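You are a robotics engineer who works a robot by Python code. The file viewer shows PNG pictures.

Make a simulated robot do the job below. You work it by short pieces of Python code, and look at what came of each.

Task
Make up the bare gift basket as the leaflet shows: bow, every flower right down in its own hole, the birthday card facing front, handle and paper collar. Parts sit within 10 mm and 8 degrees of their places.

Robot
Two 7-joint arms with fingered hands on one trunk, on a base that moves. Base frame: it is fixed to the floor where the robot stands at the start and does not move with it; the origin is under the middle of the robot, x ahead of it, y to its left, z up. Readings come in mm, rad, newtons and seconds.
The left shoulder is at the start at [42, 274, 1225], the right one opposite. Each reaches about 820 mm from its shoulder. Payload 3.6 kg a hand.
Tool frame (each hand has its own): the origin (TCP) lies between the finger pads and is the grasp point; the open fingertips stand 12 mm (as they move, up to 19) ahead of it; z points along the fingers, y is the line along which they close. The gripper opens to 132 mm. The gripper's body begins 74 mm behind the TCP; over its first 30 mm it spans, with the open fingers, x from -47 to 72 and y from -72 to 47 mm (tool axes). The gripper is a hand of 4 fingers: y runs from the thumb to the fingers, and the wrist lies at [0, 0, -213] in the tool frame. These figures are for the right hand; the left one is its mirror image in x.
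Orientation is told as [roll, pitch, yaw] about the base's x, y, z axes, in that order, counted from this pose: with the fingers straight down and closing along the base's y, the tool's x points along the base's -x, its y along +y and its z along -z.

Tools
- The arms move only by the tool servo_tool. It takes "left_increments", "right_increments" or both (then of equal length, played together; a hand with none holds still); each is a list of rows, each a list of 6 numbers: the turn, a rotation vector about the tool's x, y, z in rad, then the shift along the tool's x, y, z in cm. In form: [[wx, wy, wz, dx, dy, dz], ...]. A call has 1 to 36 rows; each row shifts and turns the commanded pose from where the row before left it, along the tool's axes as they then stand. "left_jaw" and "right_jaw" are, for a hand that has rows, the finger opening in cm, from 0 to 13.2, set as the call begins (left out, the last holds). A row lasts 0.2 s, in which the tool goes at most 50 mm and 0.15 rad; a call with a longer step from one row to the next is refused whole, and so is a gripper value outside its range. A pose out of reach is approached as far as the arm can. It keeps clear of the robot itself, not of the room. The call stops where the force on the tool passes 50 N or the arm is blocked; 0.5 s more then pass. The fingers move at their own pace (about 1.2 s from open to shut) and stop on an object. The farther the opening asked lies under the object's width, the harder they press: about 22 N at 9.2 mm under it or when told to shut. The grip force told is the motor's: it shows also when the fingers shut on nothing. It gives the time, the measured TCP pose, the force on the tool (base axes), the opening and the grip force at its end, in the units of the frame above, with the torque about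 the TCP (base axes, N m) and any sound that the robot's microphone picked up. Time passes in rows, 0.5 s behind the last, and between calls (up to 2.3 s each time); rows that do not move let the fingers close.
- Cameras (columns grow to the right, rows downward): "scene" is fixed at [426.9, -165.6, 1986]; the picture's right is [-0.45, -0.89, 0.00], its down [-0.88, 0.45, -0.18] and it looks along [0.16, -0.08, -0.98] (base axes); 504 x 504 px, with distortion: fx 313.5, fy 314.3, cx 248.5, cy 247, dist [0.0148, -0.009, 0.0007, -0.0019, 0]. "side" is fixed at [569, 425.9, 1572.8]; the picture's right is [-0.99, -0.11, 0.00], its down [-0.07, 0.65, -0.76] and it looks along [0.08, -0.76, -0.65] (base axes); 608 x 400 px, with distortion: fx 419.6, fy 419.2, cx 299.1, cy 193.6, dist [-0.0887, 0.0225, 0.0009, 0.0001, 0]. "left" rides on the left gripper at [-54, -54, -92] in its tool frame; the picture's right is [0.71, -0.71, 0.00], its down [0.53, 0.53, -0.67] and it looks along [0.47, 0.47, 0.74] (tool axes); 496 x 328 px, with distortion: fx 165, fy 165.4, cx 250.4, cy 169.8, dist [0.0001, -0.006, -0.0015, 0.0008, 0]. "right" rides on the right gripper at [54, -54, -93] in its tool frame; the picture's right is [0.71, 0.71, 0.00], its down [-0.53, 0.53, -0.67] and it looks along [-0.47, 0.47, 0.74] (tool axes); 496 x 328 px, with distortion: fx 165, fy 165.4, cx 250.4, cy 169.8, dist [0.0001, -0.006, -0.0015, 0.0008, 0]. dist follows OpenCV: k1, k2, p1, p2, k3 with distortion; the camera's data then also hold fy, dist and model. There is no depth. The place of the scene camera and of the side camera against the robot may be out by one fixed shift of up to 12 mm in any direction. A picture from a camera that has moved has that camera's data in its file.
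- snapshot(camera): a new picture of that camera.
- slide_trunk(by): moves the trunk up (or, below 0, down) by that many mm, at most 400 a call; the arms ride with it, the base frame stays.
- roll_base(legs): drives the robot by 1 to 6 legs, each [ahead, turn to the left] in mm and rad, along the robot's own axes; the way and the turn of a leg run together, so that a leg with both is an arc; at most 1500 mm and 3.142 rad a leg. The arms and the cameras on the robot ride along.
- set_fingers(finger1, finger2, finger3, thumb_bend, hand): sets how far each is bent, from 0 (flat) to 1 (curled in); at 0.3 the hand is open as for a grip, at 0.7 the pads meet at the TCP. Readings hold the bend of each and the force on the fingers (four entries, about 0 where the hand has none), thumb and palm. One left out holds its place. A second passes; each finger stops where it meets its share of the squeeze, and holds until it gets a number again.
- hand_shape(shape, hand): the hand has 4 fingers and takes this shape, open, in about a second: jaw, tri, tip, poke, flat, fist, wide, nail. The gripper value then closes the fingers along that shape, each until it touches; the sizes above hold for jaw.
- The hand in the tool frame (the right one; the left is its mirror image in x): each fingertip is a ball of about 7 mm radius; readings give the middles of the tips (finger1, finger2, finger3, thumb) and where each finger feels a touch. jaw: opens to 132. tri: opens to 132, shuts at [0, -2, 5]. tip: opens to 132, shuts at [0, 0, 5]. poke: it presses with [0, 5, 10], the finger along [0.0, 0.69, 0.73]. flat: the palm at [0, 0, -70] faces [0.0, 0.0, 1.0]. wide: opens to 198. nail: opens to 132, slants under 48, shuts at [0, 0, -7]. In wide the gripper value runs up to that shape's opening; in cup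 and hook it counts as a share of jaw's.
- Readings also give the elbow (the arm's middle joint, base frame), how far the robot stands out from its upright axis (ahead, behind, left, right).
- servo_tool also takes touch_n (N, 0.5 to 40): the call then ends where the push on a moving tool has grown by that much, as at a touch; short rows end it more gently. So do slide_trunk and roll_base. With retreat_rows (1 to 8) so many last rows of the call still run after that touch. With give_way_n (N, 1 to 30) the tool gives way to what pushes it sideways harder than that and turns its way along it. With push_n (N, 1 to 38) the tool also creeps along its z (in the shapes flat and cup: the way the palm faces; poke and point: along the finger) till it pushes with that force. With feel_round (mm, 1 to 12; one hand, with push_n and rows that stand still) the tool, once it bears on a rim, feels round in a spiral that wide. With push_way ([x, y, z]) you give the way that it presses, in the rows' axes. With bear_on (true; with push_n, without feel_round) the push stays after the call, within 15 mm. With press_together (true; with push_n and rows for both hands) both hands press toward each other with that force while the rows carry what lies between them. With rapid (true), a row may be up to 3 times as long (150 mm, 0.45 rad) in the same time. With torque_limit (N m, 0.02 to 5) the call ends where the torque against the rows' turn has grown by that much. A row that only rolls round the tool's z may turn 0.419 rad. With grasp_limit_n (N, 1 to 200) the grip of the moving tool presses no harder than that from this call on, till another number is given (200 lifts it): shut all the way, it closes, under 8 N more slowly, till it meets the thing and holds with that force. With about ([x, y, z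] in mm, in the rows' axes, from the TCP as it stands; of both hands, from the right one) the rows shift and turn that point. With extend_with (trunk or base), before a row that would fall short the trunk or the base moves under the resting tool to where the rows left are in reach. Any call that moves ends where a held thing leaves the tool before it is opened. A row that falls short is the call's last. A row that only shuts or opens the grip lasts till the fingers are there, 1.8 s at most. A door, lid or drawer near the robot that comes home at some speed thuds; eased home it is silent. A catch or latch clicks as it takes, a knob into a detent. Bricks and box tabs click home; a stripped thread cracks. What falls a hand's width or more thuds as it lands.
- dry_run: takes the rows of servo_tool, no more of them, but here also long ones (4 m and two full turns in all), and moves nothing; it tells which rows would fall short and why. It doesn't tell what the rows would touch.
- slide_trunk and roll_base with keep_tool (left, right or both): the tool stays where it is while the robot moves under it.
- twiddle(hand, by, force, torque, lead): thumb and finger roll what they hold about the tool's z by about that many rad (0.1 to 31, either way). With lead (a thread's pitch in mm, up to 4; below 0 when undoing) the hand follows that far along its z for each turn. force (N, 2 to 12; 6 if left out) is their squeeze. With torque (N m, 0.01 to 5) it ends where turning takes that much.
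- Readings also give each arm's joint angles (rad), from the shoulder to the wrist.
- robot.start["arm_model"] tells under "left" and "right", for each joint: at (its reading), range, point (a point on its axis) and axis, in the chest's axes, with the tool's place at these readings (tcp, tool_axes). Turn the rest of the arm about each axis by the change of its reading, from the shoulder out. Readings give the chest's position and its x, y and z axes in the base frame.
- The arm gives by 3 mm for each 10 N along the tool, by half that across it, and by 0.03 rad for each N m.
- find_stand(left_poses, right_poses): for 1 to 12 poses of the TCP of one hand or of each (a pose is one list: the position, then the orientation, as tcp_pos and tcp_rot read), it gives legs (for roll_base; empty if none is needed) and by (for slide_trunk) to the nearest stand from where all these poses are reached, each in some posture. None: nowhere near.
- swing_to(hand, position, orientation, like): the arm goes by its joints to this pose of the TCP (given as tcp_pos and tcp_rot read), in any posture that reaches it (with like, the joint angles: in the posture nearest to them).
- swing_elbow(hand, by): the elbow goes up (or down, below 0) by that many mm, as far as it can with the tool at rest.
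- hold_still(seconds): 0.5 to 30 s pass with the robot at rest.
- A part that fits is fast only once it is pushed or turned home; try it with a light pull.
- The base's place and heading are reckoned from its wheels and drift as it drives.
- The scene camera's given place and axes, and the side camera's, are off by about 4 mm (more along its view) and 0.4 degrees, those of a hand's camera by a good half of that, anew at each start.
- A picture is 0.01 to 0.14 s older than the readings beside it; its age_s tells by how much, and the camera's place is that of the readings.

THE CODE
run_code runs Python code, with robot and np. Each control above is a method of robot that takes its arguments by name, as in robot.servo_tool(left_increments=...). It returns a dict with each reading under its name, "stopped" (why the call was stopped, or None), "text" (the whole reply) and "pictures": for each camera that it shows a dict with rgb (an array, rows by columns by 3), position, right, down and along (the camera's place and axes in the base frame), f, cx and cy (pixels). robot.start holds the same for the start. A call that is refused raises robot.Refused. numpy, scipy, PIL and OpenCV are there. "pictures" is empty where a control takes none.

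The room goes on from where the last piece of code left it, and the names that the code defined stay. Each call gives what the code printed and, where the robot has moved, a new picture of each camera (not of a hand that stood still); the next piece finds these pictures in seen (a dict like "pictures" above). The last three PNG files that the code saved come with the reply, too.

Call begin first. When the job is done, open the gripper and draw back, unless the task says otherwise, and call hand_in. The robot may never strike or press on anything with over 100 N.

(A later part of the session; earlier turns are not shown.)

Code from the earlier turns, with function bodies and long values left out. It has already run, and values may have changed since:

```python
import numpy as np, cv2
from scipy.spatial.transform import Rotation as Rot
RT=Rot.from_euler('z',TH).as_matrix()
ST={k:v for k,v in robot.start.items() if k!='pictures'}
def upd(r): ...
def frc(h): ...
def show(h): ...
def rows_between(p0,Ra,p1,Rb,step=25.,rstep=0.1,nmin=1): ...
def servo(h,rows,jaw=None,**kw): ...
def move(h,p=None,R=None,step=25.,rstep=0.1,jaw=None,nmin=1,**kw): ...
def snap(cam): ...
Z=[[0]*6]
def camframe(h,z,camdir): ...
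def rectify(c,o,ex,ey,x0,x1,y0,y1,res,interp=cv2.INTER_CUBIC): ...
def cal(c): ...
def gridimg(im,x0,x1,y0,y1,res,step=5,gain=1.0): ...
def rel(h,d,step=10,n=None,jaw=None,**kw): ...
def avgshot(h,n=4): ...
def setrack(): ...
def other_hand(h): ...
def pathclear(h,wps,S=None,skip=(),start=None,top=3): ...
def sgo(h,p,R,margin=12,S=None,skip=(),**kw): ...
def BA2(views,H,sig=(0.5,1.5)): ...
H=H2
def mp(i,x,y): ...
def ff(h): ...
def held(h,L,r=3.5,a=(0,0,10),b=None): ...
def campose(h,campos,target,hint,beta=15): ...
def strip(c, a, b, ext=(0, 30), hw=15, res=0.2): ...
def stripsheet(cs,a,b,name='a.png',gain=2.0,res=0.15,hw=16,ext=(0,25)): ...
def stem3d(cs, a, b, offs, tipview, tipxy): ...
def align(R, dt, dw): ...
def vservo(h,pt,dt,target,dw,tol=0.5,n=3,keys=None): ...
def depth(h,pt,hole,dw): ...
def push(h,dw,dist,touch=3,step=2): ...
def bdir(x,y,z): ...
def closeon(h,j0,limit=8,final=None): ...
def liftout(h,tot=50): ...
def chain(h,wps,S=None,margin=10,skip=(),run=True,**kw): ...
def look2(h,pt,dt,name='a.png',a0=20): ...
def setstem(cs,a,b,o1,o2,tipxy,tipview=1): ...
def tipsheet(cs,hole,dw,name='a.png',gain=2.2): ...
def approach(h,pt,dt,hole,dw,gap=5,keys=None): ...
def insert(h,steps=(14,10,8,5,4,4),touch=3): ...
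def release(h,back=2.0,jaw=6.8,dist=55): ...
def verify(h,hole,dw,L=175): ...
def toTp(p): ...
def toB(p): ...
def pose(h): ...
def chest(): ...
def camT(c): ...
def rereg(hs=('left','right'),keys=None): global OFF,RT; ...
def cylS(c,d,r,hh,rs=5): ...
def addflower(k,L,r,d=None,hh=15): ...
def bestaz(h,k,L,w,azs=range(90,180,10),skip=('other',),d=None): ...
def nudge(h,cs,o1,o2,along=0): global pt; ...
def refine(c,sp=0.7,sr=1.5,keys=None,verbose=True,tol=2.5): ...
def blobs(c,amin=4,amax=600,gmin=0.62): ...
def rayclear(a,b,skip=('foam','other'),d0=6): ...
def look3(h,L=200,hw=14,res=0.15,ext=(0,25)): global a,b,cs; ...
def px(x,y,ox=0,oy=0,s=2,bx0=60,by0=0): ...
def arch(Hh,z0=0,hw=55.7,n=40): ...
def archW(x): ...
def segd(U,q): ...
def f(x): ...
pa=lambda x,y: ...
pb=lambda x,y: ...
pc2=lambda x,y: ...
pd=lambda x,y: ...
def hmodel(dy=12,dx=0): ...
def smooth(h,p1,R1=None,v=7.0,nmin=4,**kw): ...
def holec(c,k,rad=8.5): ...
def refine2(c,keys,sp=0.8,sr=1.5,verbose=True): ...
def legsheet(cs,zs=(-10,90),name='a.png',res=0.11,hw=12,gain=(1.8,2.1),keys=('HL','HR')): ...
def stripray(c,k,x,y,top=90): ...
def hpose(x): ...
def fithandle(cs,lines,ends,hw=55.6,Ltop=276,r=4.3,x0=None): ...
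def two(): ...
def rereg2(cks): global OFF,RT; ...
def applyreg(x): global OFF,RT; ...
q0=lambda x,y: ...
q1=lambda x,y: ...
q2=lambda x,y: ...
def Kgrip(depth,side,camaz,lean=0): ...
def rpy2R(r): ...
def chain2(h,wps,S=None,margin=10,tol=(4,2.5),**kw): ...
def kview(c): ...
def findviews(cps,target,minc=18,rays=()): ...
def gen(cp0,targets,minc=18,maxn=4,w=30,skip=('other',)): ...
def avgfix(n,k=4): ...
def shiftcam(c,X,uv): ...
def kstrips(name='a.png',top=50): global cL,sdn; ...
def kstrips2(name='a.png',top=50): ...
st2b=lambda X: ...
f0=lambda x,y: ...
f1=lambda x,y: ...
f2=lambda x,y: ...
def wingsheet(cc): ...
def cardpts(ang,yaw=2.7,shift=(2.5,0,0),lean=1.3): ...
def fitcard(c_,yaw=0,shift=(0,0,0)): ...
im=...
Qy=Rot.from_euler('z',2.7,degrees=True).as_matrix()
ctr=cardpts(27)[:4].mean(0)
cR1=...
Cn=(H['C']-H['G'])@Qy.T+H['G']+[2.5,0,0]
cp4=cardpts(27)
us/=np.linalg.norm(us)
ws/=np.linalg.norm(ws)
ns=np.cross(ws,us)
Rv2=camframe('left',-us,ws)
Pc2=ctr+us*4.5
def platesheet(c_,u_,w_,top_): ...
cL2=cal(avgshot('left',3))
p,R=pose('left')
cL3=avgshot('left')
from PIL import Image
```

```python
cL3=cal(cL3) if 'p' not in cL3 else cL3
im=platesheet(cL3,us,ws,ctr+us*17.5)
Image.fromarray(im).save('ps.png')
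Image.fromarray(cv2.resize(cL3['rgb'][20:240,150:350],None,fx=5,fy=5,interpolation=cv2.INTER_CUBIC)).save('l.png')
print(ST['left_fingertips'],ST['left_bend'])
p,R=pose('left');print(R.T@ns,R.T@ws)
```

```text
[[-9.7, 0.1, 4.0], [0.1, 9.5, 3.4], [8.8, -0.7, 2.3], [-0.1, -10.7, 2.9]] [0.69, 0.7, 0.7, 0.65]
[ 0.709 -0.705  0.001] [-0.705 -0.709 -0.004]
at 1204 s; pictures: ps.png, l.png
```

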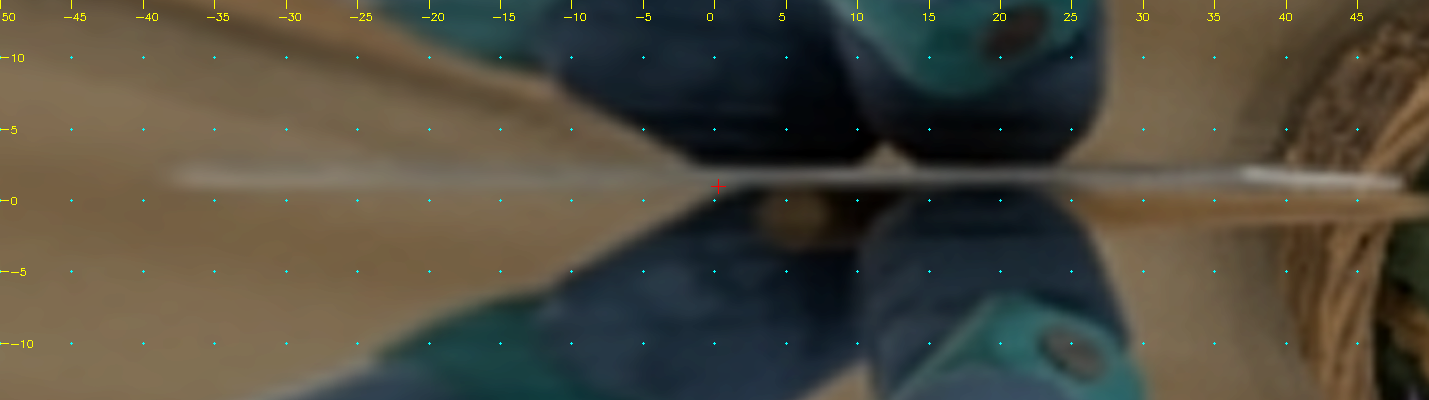

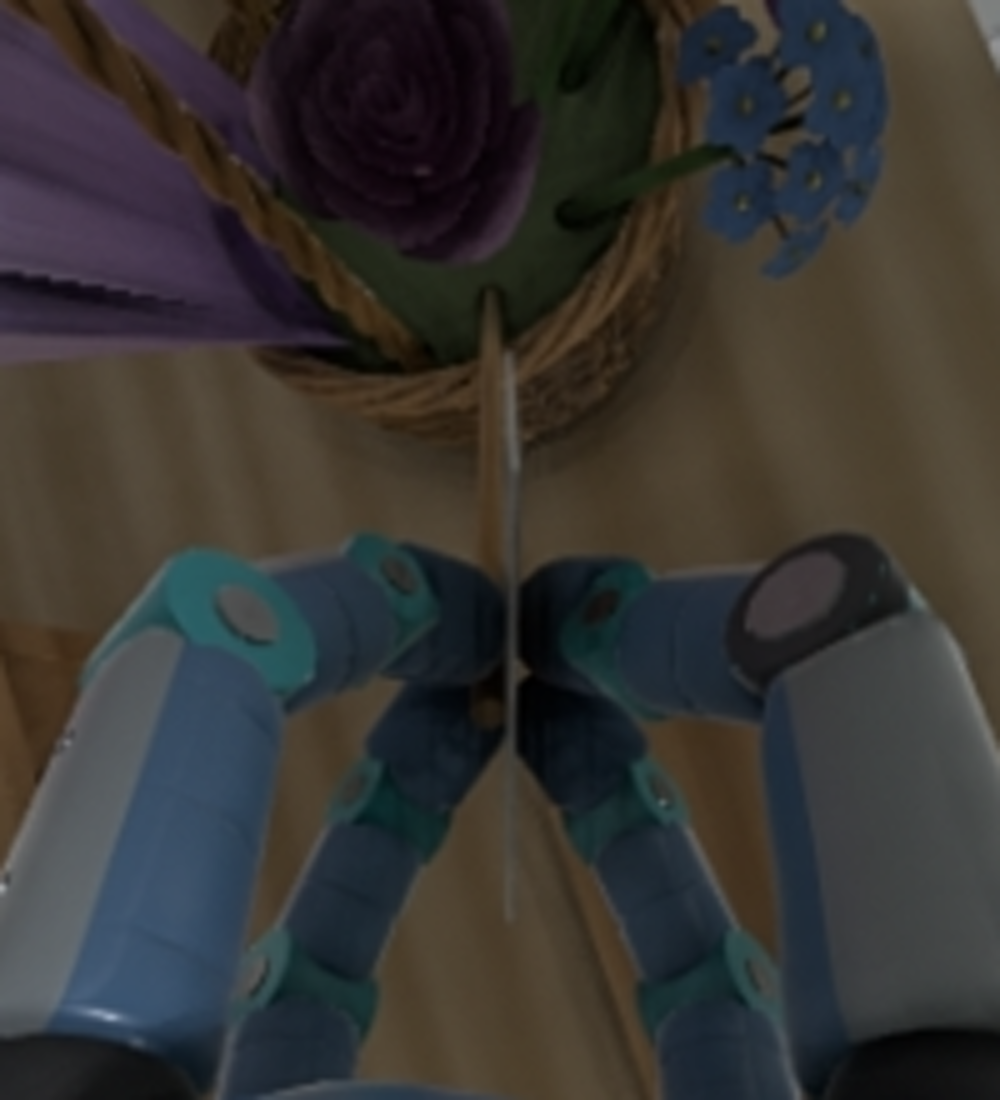

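```python
closeon('left',0.9,limit=5,final=0)
show('left')
cL4=cal(avgshot('left'))
Image.fromarray(platesheet(cL4,us,ws,ctr+us*17.5)).save('ps.png')
pg,Rg=pose('left')
axp=pg-ns*2.8   # point on stick axis
def twistto(a0,a1,stepdeg=1.5):
    n=int(np.ceil(abs(a1-a0)/stepdeg));rows=[]
    for i in range(n):
        Qa=Rot.from_rotvec(us*np.radians(a0+(a1-a0)*i/n)).as_matrix();Qb=Rot.from_rotvec(us*np.radians(a0+(a1-a0)*(i+1)/n)).as_matrix()
        rows+=rows_between(axp+Qa@(pg-axp),Qa@Rg,axp+Qb@(pg-axp),Qb@Rg)
    return rows
print(robot.dry_run(left_increments=twistto(0,30,3))['text'])
```

```text
0.9 13.7 [2.5, 1.7, 1.6, 0.5] [[-4.2, 2.0, 3.8], [-1.4, 3.3, 3.4], [4.7, 4.5, 3.8], [-3.7, -5.1, 3.0]] [ 0.3  0.  -0.2]
hold 12.8 [2.1, 1.3, 1.1, 0.5] [[-4.6, 2.1, 4.5], [-1.4, 4.0, 3.4], [4.4, 5.1, 3.2], [-4.1, -4.9, 2.7]] [0.2 0.6 0.1]
left p [ 683.4 -110.1 1026. ] z [-0.041 -0.679 -0.733] y [ 0.944  0.215 -0.251] F [0.2 0.6 0.1] w 12.8 g 3.6 elb [ 603.  301. 1264.] q [ 1.34  0.54 -1.48  1.48  1.78 -0.6   1.46] stop None
every row is in reach
left fingertips at the last pose, as now bent (base frame): [[613.0, -340.0, 1028.0], [615.0, -330.0, 1020.0], [603.0, -326.0, 1021.0], [600.0, -335.0, 1030.0]]
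at 1205 s; pictures: scene, side, ps.png
```

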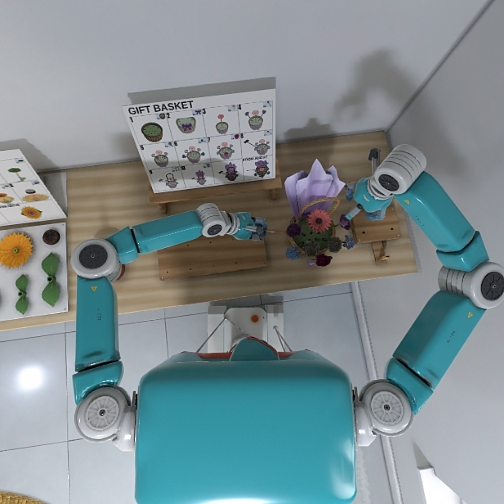

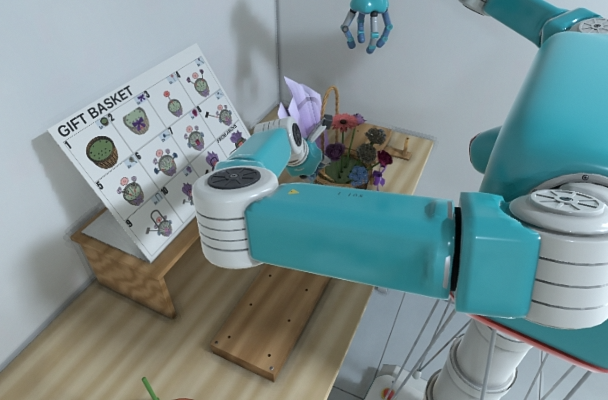

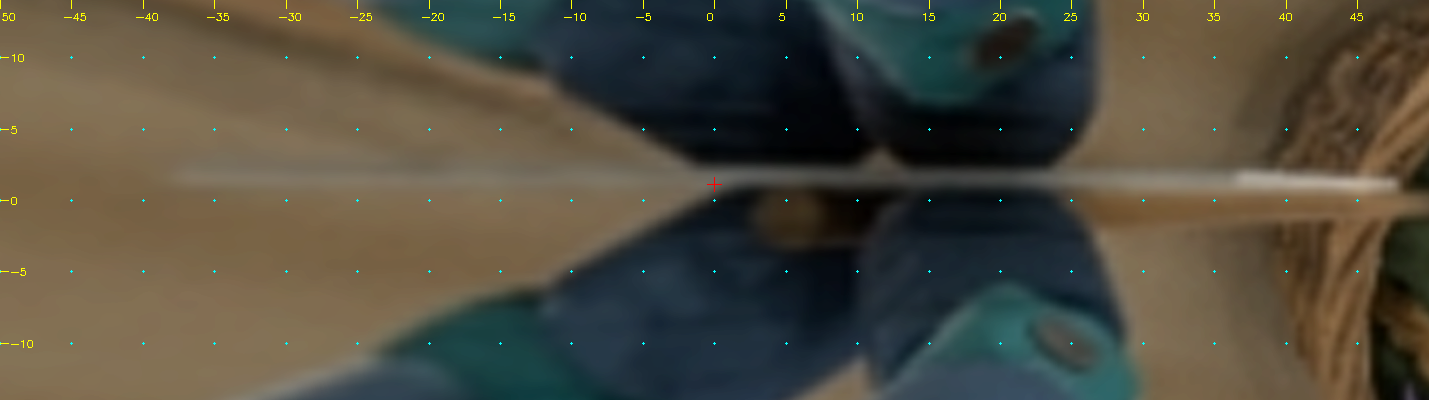

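```python
r=servo('left',twistto(0,14,1.4)+Z*2);show('left');print(ff('left'),ST['left_ft_torque'])
def wrot(a): return Rot.from_rotvec(us*np.radians(a)).as_matrix()@ws
def toprot(a):
    Q=Rot.from_rotvec(us*np.radians(a)).as_matrix();return axp+Q@(ctr+us*17.5-axp)
cL5=cal(avgshot('left'))
Image.fromarray(platesheet(cL5,us,wrot(14),toprot(14))).save('ps.png')
```

```text
left p [ 683.6 -110.2 1026.3] z [-0.039 -0.681 -0.731] y [ 0.836  0.378 -0.397] F [ 0.5 -0.3  1.1] w 12.9 g 4.7 elb [ 602.  298. 1265.] q [ 1.36  0.54 -1.5   1.48  1.79 -0.58  1.71] stop None
[3.6, 2.2, 1.1, 2.3] [-0.04, -0.03, -0.03]
at 1208 s; pictures: scene, left, side, ps.png
```

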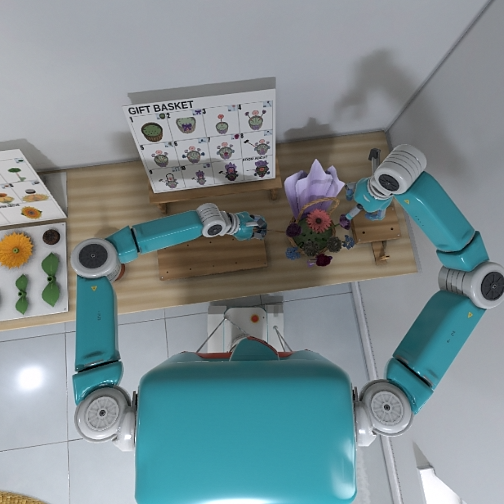

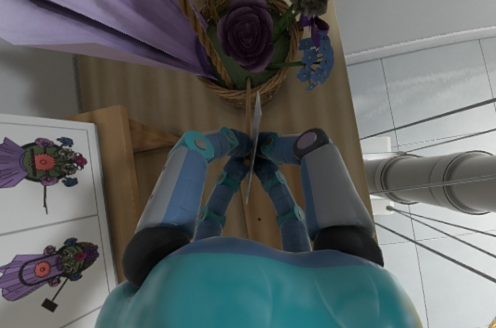

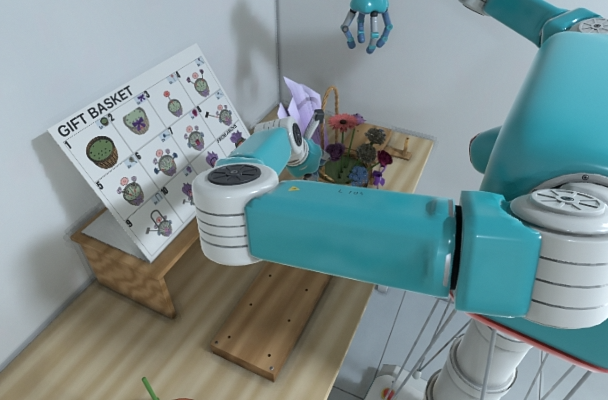

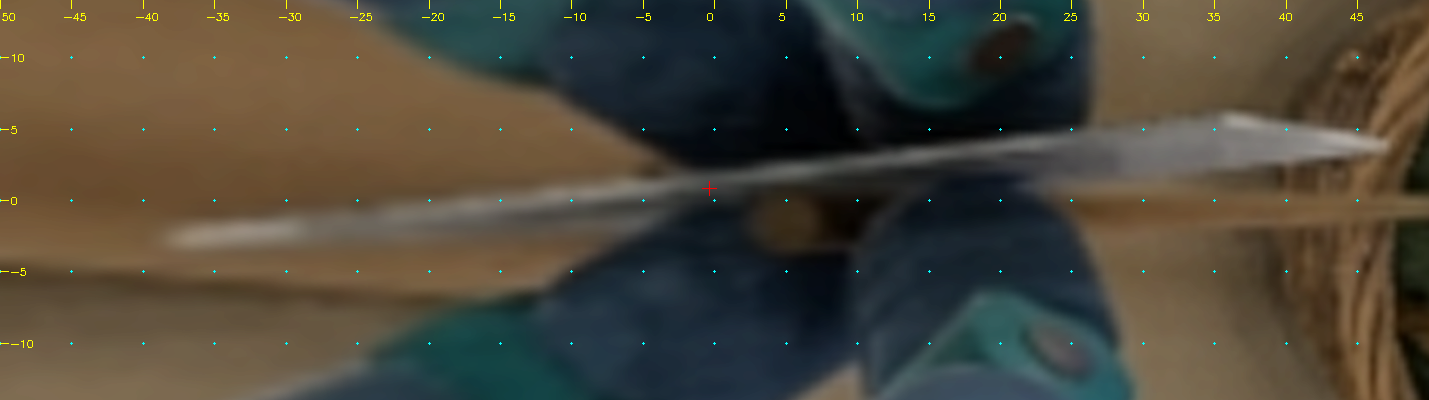

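```python
r=servo('left',twistto(14,28,1.4)+Z*2);show('left');print(ff('left'),ST['left_ft_torque'])
cL6=cal(avgshot('left'))
Image.fromarray(platesheet(cL6,us,wrot(28),toprot(28))).save('ps.png')
```

```text
left p [ 683.1 -109.9 1026.7] z [-0.042 -0.679 -0.733] y [ 0.683  0.516 -0.517] F [-0.5  0.7  3.3] w 12.8 g 5.0 elb [ 605.  300. 1272.] q [ 1.37  0.54 -1.51  1.48  1.82 -0.58  1.94] stop None
[3.8, 2.3, 1.2, 3.0] [0.01, -0.01, -0.01]
at 1211 s; pictures: scene, left, side, ps.png
```

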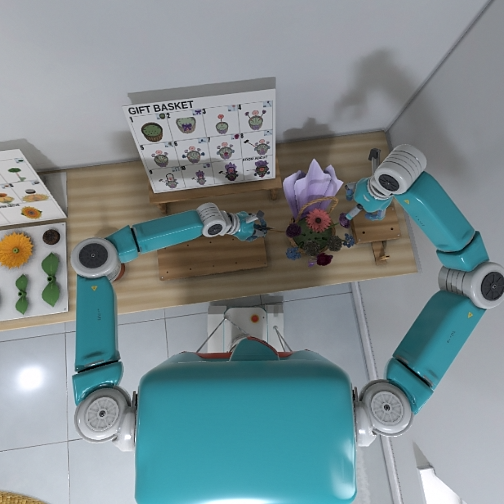

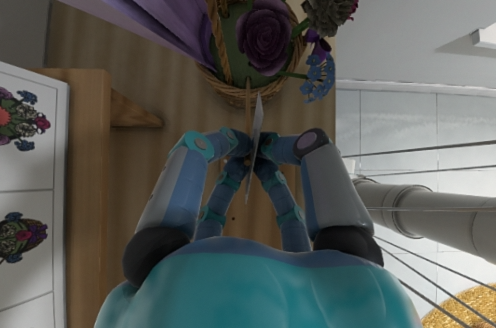

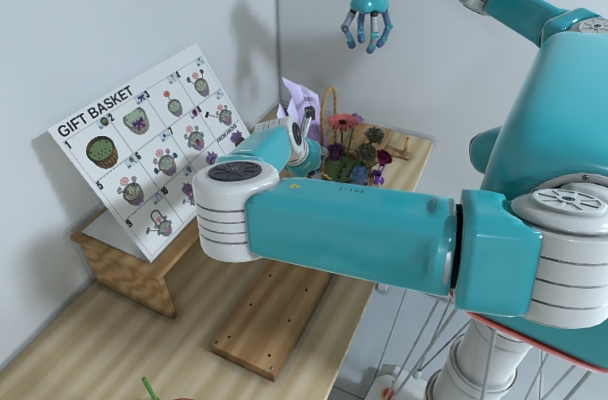

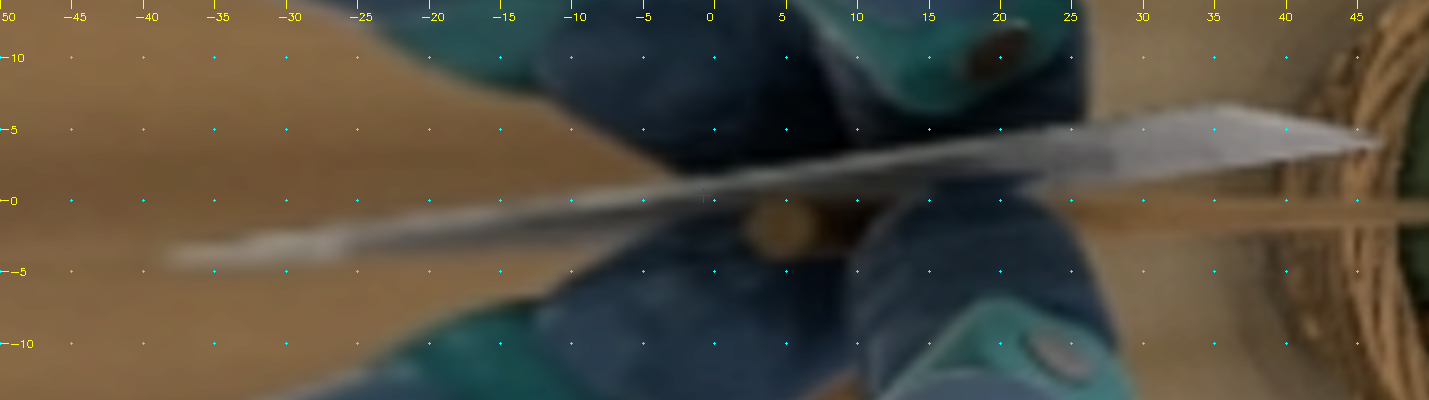

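```python
r=upd(robot.hold_still(seconds=1.0));print(r['text'][:1500]);print(RT.T@np.array(ST['left_mean force']))
```

```text
time_s: 1212.2
left_tcp_pos: [609.3, -330.2, 1026.7]
left_tcp_rot: [-0.614, -0.458, -0.96]
left_wrist_force: [0.3, -0.3, 2.6]
left_mean force: [0.53, -0.33, 2.91]
left_ft_torque: [0.01, 0.0, 0.0]
left_width: 12.3
left_grasp_force: 5.5
left_shape: jaw
left_bend: [0.7, 0.7, 0.7, 0.67]
left_finger forces: [3.8, 2.7, 1.4, 0.0, 3.4, 0.1]
left_fingertips: [[-9.3, 0.1, 3.9], [0.1, 9.5, 3.4], [7.9, -1.1, 2.6], [0.0, -9.0, 3.1]]
left_touch: [[-5.4, 1.2, 3.8], [1.7, 5.1, 3.2], [3.5, 0.6, 3.0], [-3.0, -6.1, 3.2]]
left_joint angles: [1.368, 0.536, -1.511, 1.475, 1.819, -0.578, 1.936]
left_elbow: [670.0, 82.5, 1271.8]
right_tcp_pos: [505.1, -548.4, 1228.2]
right_tcp_rot: [0.003, -0.001, 1.843]
right_wrist_force: [-0.1, -0.3, 0.2]
right_mean force: [0.07, 0.43, 0.01]
right_ft_torque: [0.01, 0.0, -0.02]
right_width: 48.4
right_grasp_force: 0.1
right_shape: jaw
right_bend: [0.56, 0.56, 0.56, 0.55]
right_finger forces: [0.1, 0.1, 0.0, 0.1, 0.0, 0.0]
right_fingertips: [[29.5, -0.4, 4.6], [-0.4, 30.8, 4.7], [-30.6, 0.4, 4.5], [-0.1, -30.7, 5.4]]
right_joint angles: [1.358, 1.042, -0.846, 1.578, -1.515, 1.934, 0.082]
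right_elbow: [241.1, -610.7, 1342.6]
trunk travel left (down, up): [-576.0, 100.0]
robot x, y, heading: [208.6, -64.2, -0.474]
stands out: [594.0, 254.0, 408.0, 548.0]
chest position: [210.3, -64.0, 1298.9]
chest axes: [[0.8883, -0.4593, -0.0033], [0.4593, 0.8883, 0.0], [0.0029, -0.0015, 1.0]]
[ 0.609 -0.136  2.91 ]
at 1212 s; pictures: scene, side
```

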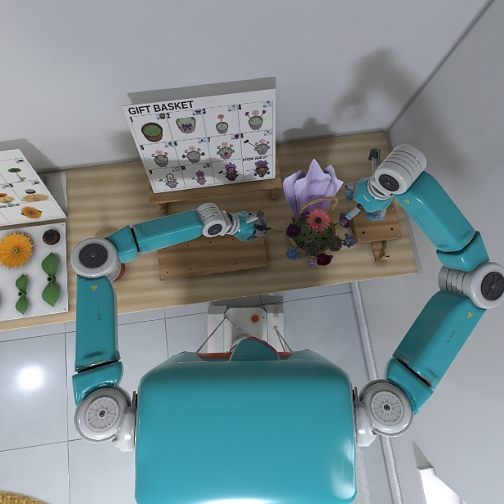

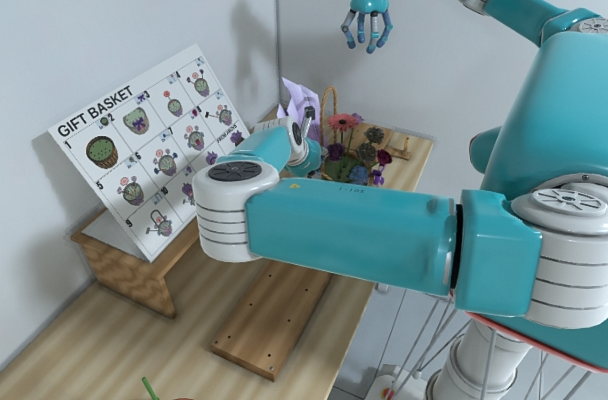

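```python
cR7=cal(avgshot('right'));sc7=snap('scene')
p,R=pose('left')
servo('left',rows_between(p,R,p+[0.2,0,1.5],R,nmin=2)+Z*5);show('left');print(RT.T@np.array(ST['left_mean force']),ff('left'))
cR8=cal(avgshot('right'))
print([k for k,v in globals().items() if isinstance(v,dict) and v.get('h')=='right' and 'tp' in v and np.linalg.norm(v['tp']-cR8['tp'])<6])
Image.fromarray(np.vstack([cv2.resize(c['rgb'],None,fx=2.5,fy=2.5,interpolation=cv2.INTER_CUBIC) for c in (cR7,cR8)])).save('r.png')
```

```text
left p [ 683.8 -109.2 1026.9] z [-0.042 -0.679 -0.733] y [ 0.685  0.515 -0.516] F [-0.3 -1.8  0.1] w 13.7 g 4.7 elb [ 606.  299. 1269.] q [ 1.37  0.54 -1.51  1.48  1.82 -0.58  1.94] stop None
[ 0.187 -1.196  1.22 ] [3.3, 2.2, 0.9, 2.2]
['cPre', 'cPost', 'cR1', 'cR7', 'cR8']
at 1214 s; pictures: scene, side, r.png
```

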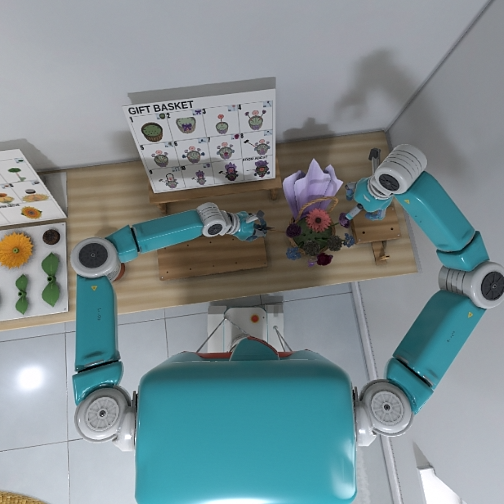

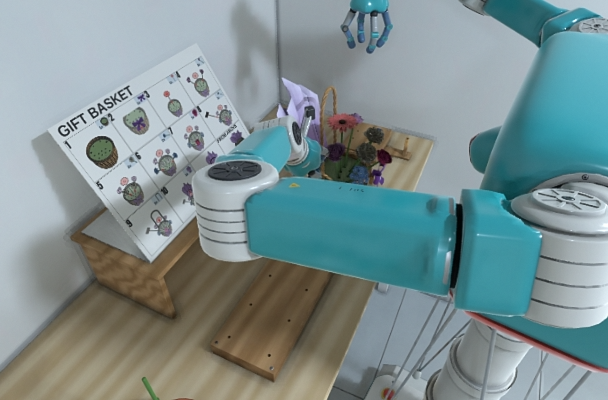

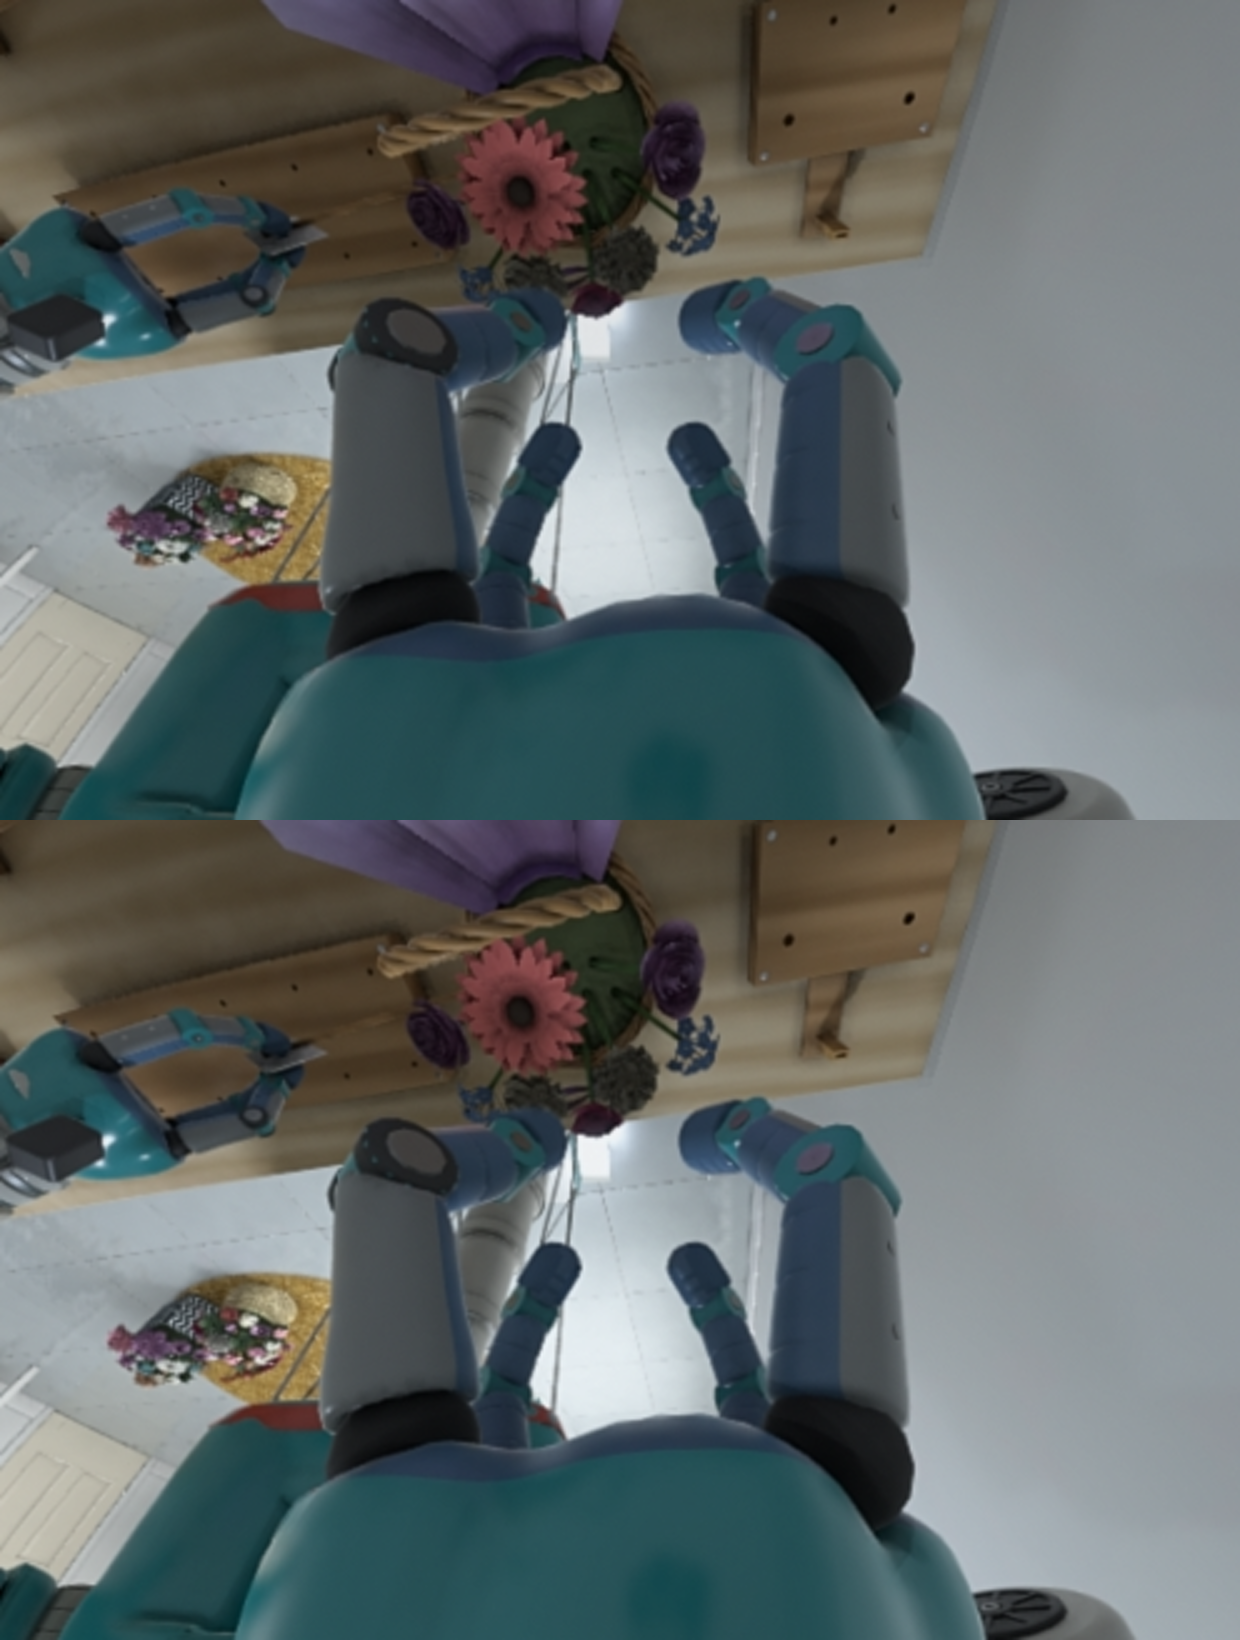

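```python
for k in ['cPre','cPost','cR1','cR7','cR8']: print(k,globals()[k]['tp'].round(1))
def crop(c): return cv2.resize(c['rgb'][0:140,90:320],None,fx=6,fy=6,interpolation=cv2.INTER_CUBIC)
a=crop(cR1);b=crop(cR8)
ga=cv2.cvtColor(a,cv2.COLOR_RGB2GRAY);gb=cv2.cvtColor(b,cv2.COLOR_RGB2GRAY)
an=np.dstack([ga,gb,gb]).astype(float)*1.7
Image.fromarray(np.vstack([a,b])).save('r.png');Image.fromarray(an.clip(0,255).astype(np.uint8)).save('r2.png')
```

```text
cPre [ 661.4 -350.8 1227.9]
cPost [ 654.9 -353.7 1228.5]
cR1 [ 657.2 -350.4 1228.5]
cR7 [ 657.1 -350.3 1228.2]
cR8 [ 657.4 -349.4 1228.3]
at 1214 s; pictures: r.png, r2.png
```

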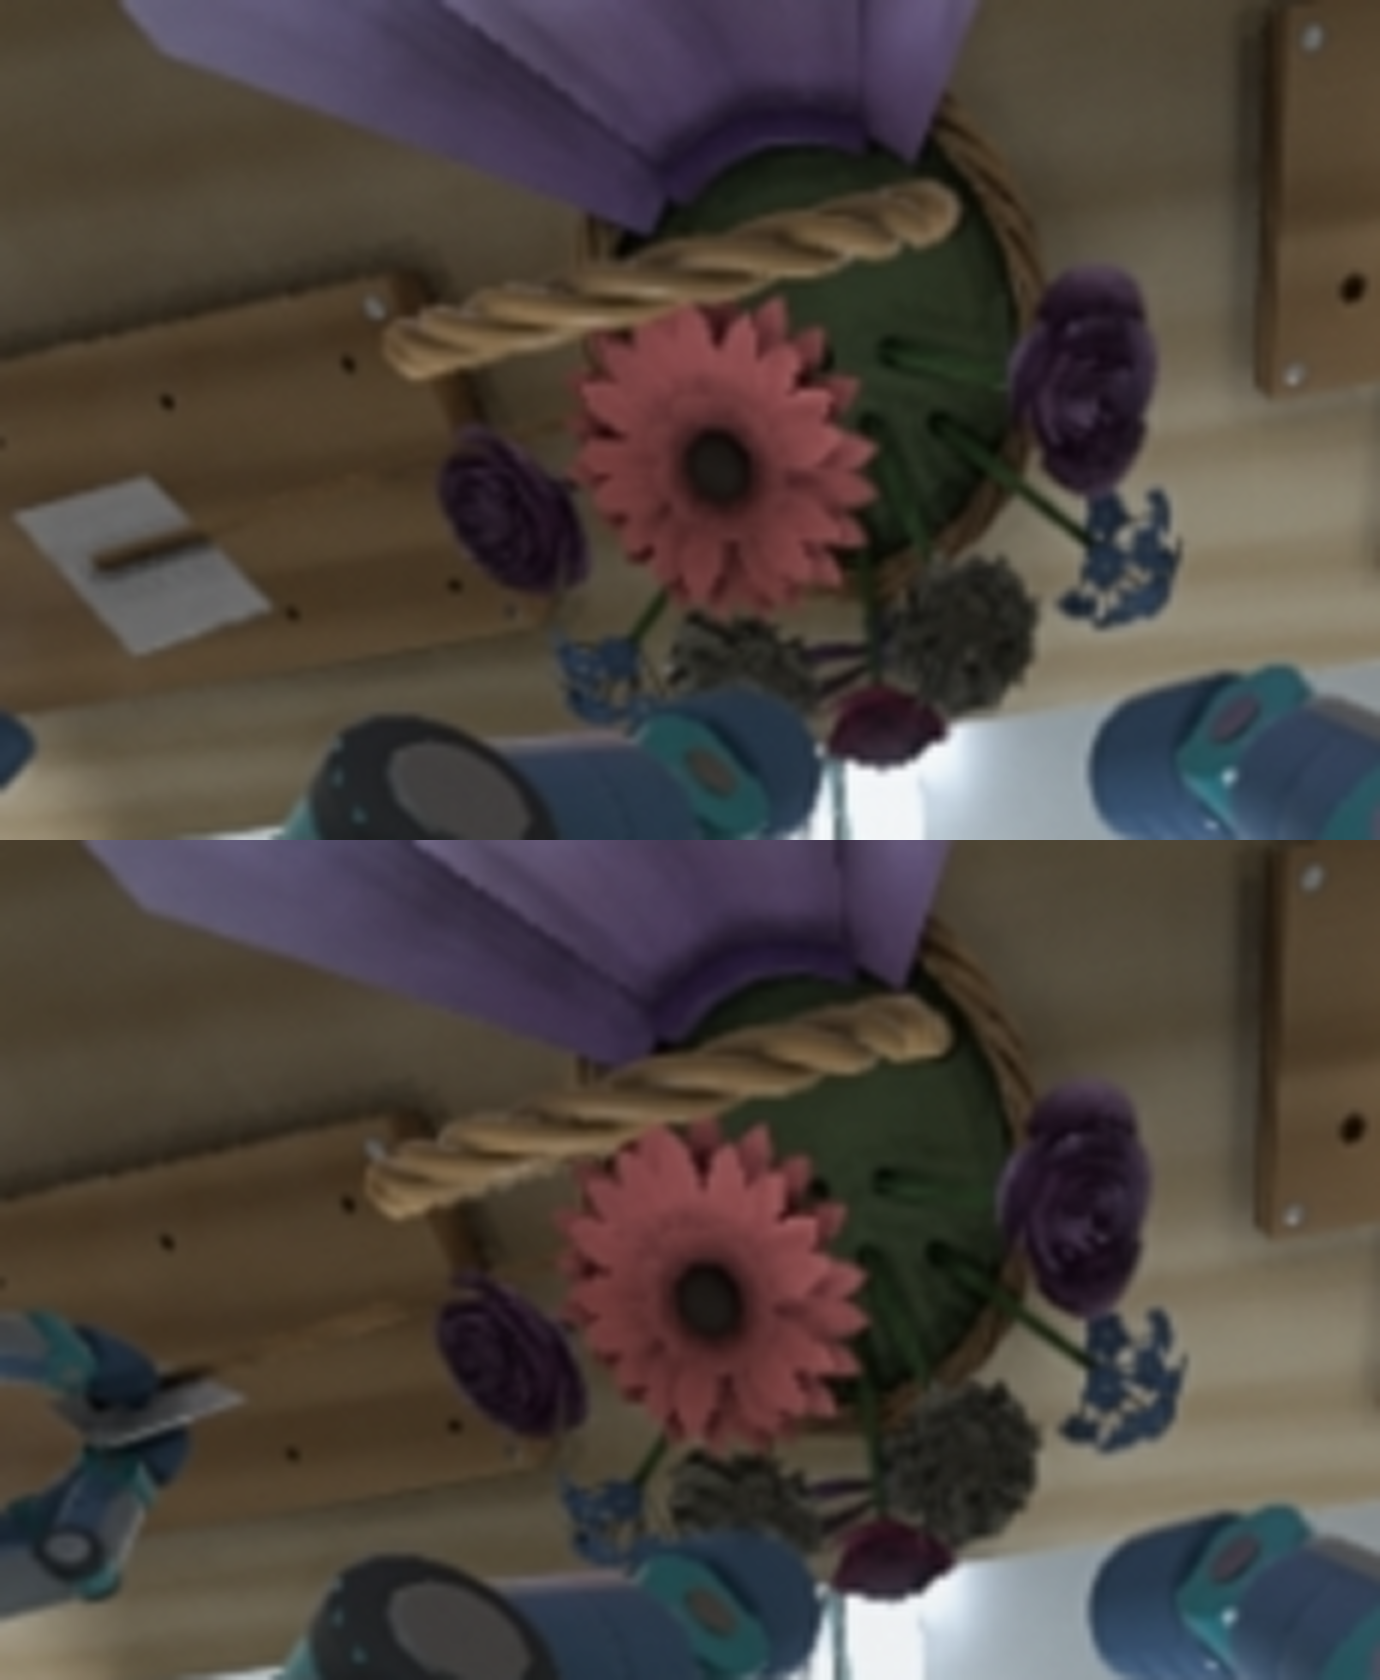

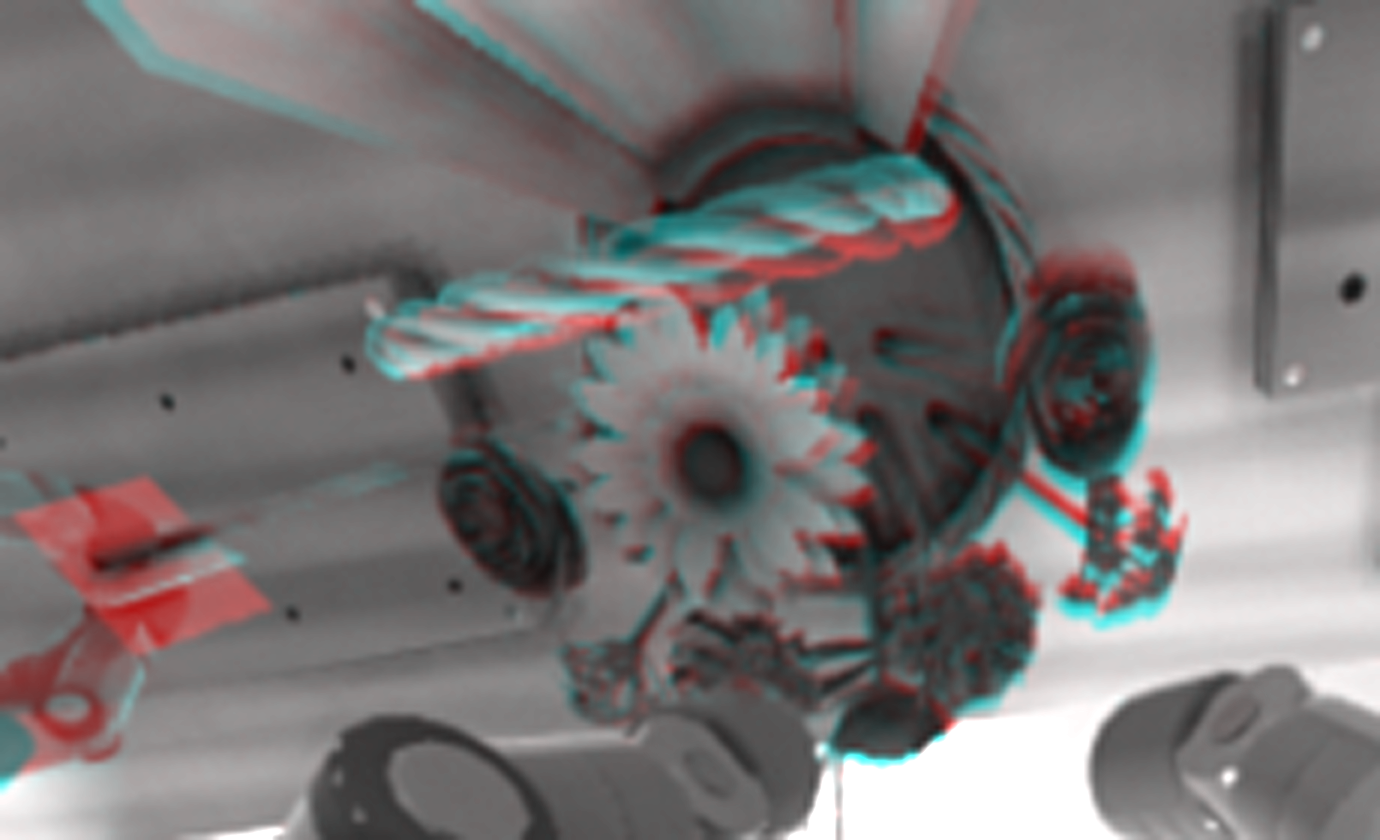

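```python
def mf(h='left'): return RT.T@np.array(ST[h+'_mean force'])
def nudge(d,h='left',n=6):
    p,R=pose(h);servo(h,rows_between(p,R,p+np.array(d,float),R,nmin=2)+Z*n);print('p',pose(h)[0].round(1),'F',mf(h).round(2),ff(h),ST[h+'_width'])
nudge([0,-0.7,0.7])
for i in range(2):
    F=mf()
    if np.linalg.norm(F)<0.6:break
    nudge(F*0.5)
cL9=cal(avgshot('left'))
Image.fromarray(platesheet(cL9,us,wrot(28),toprot(28))).save('ps.png')
```

```text
p [ 682.8 -110.5 1027.3] F [ 0.18 -1.29  0.12] [2.1, 1.3, 0.6, 1.4] 13.7
p [ 682.8 -110.3 1027.5] F [-0.11 -1.09  0.35] [2.1, 1.5, 0.3, 1.1] 12.2
p [ 682.  -110.8 1028.3] F [0.06 0.38 0.33] [1.8, 1.6, 0.6, 0.9] 12.2
at 1220 s; pictures: scene, side, ps.png
```

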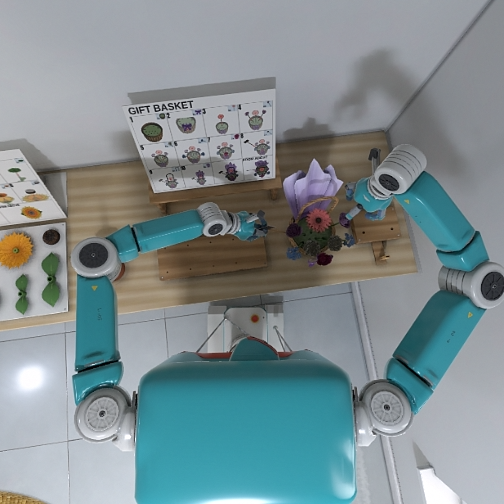

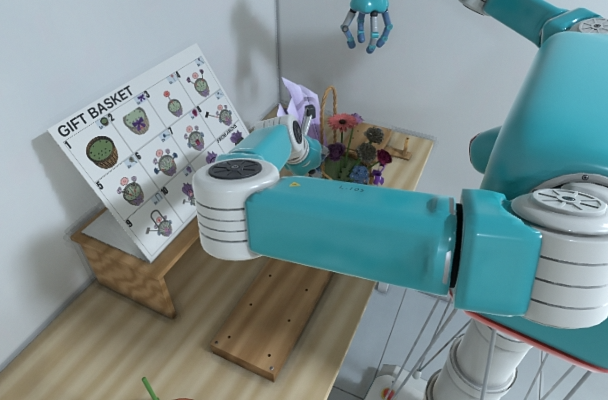

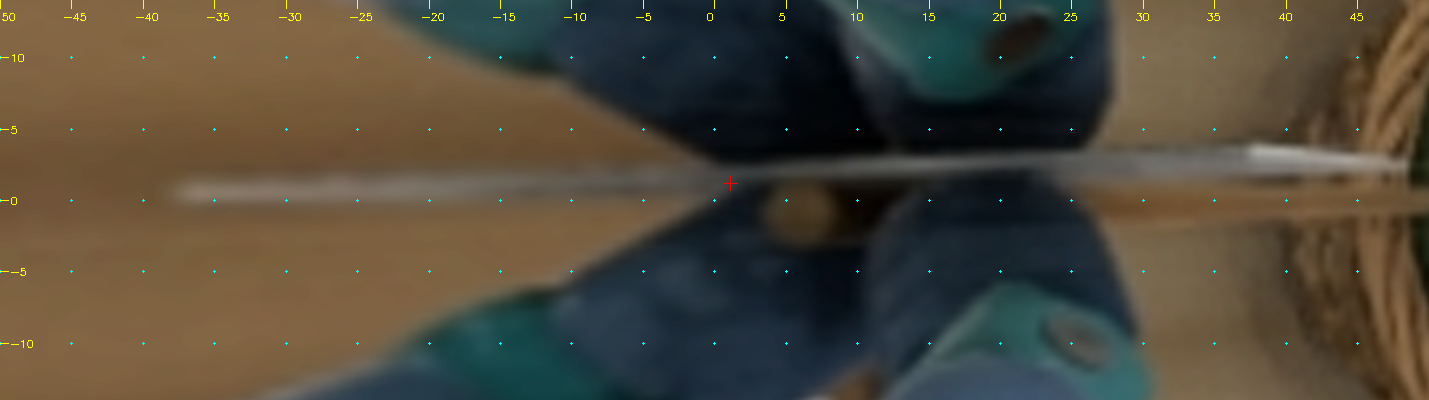

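```python
p,R=pose('left');Q=Rot.from_rotvec(us*np.radians(4.5)).as_matrix()
nsn=np.cross(wrot(28),us);a_=p-2.8*nsn
servo('left',rows_between(p,R,a_+Q@(p-a_),Q@R,nmin=5)+Z*5);print(pose('left')[0].round(1),mf().round(2),ff('left'))
for i in range(2):
    F=mf()
    if np.linalg.norm(F)<0.6:break
    nudge(F*0.5)
cL10=cal(avgshot('left'))
Image.fromarray(platesheet(cL10,us,wrot(32.5),toprot(32.5))).save('ps.png')
cR10=cal(avgshot('right'))
a=crop(cR1);b=crop(cR10)
ga=cv2.cvtColor(a,cv2.COLOR_RGB2GRAY);gb=cv2.cvtColor(b,cv2.COLOR_RGB2GRAY)
Image.fromarray((np.dstack([ga,gb,gb]).astype(float)*1.7).clip(0,255).astype(np.uint8)).save('r2.png')
```

```text
[ 682.3 -110.4 1028. ] [0.03 0.1  0.13] [1.8, 1.5, 0.6, 0.7]
at 1223 s; pictures: scene, left, side, ps.png, r2.png
```

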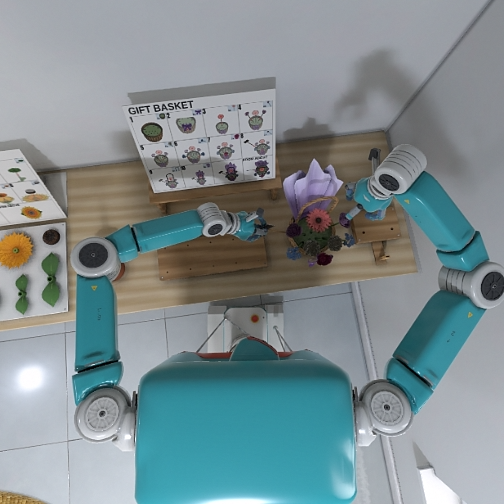

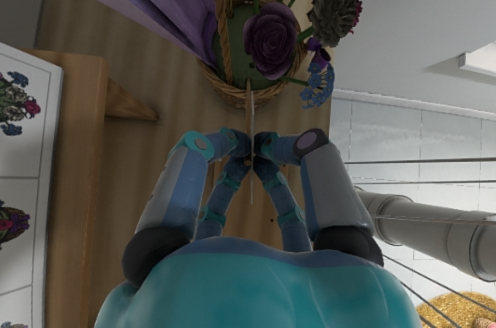

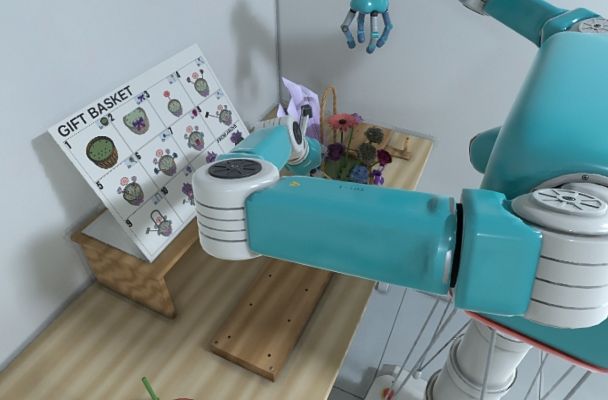

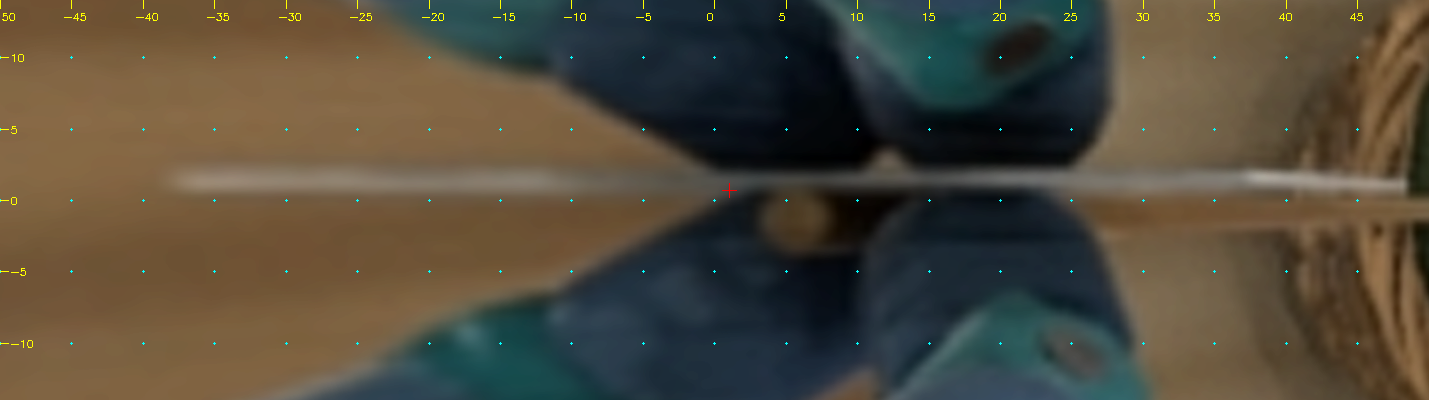

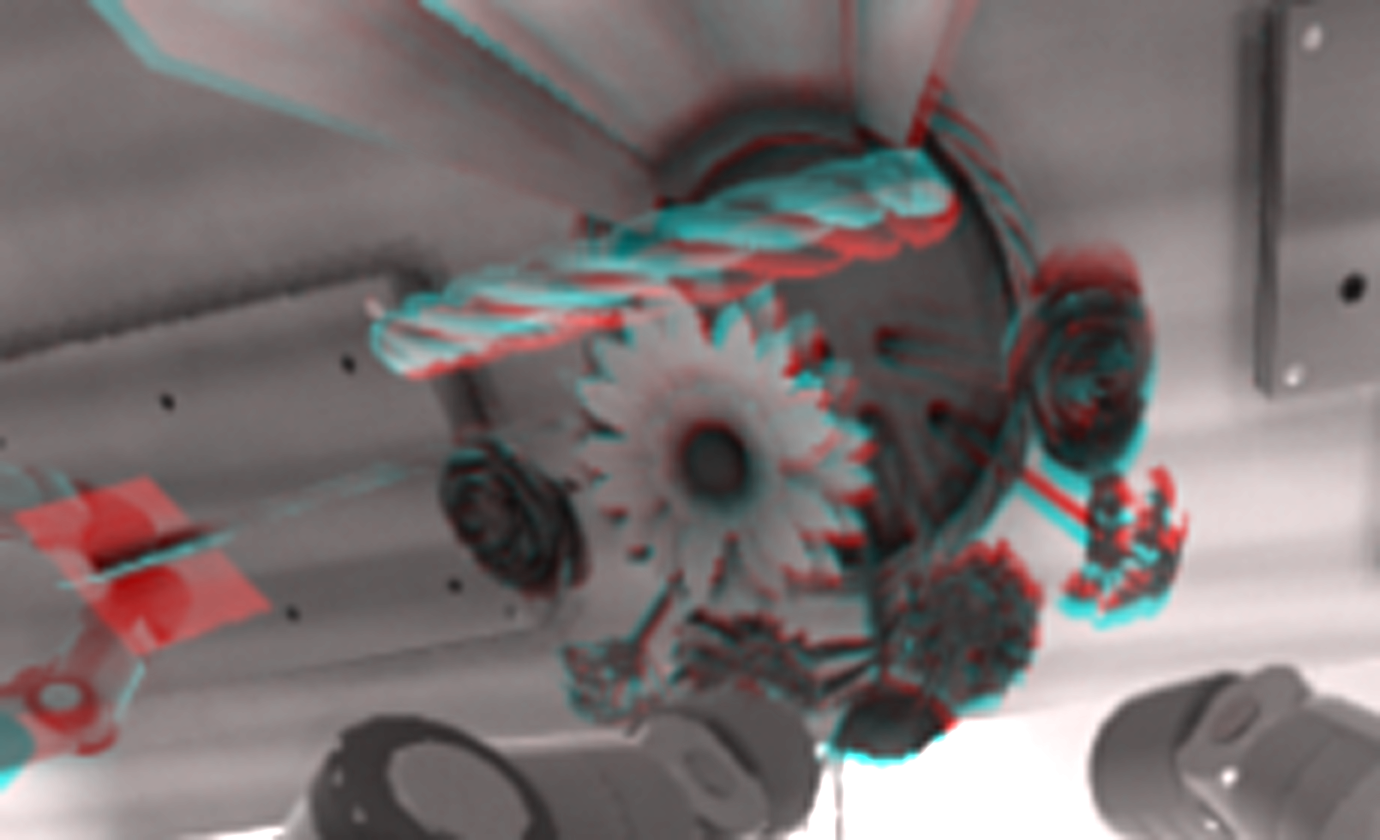

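```python
p,R=pose('left')
print('along-stick pos vs grip',((p-pg)@us).round(2))
nudge(-us*0.8)
print('F along',mf()@us)
if mf()@us<0.8:
    nudge(-us*0.8);print('F along',mf()@us)
```

```text
along-stick pos vs grip 1.21
p [ 682.8 -112.9 1028.1] F [0.15 0.8  1.15] [2.0, 1.6, 0.7, 0.8] 12.9
F along 1.389394712265937
at 1225 s; pictures: scene, side
```

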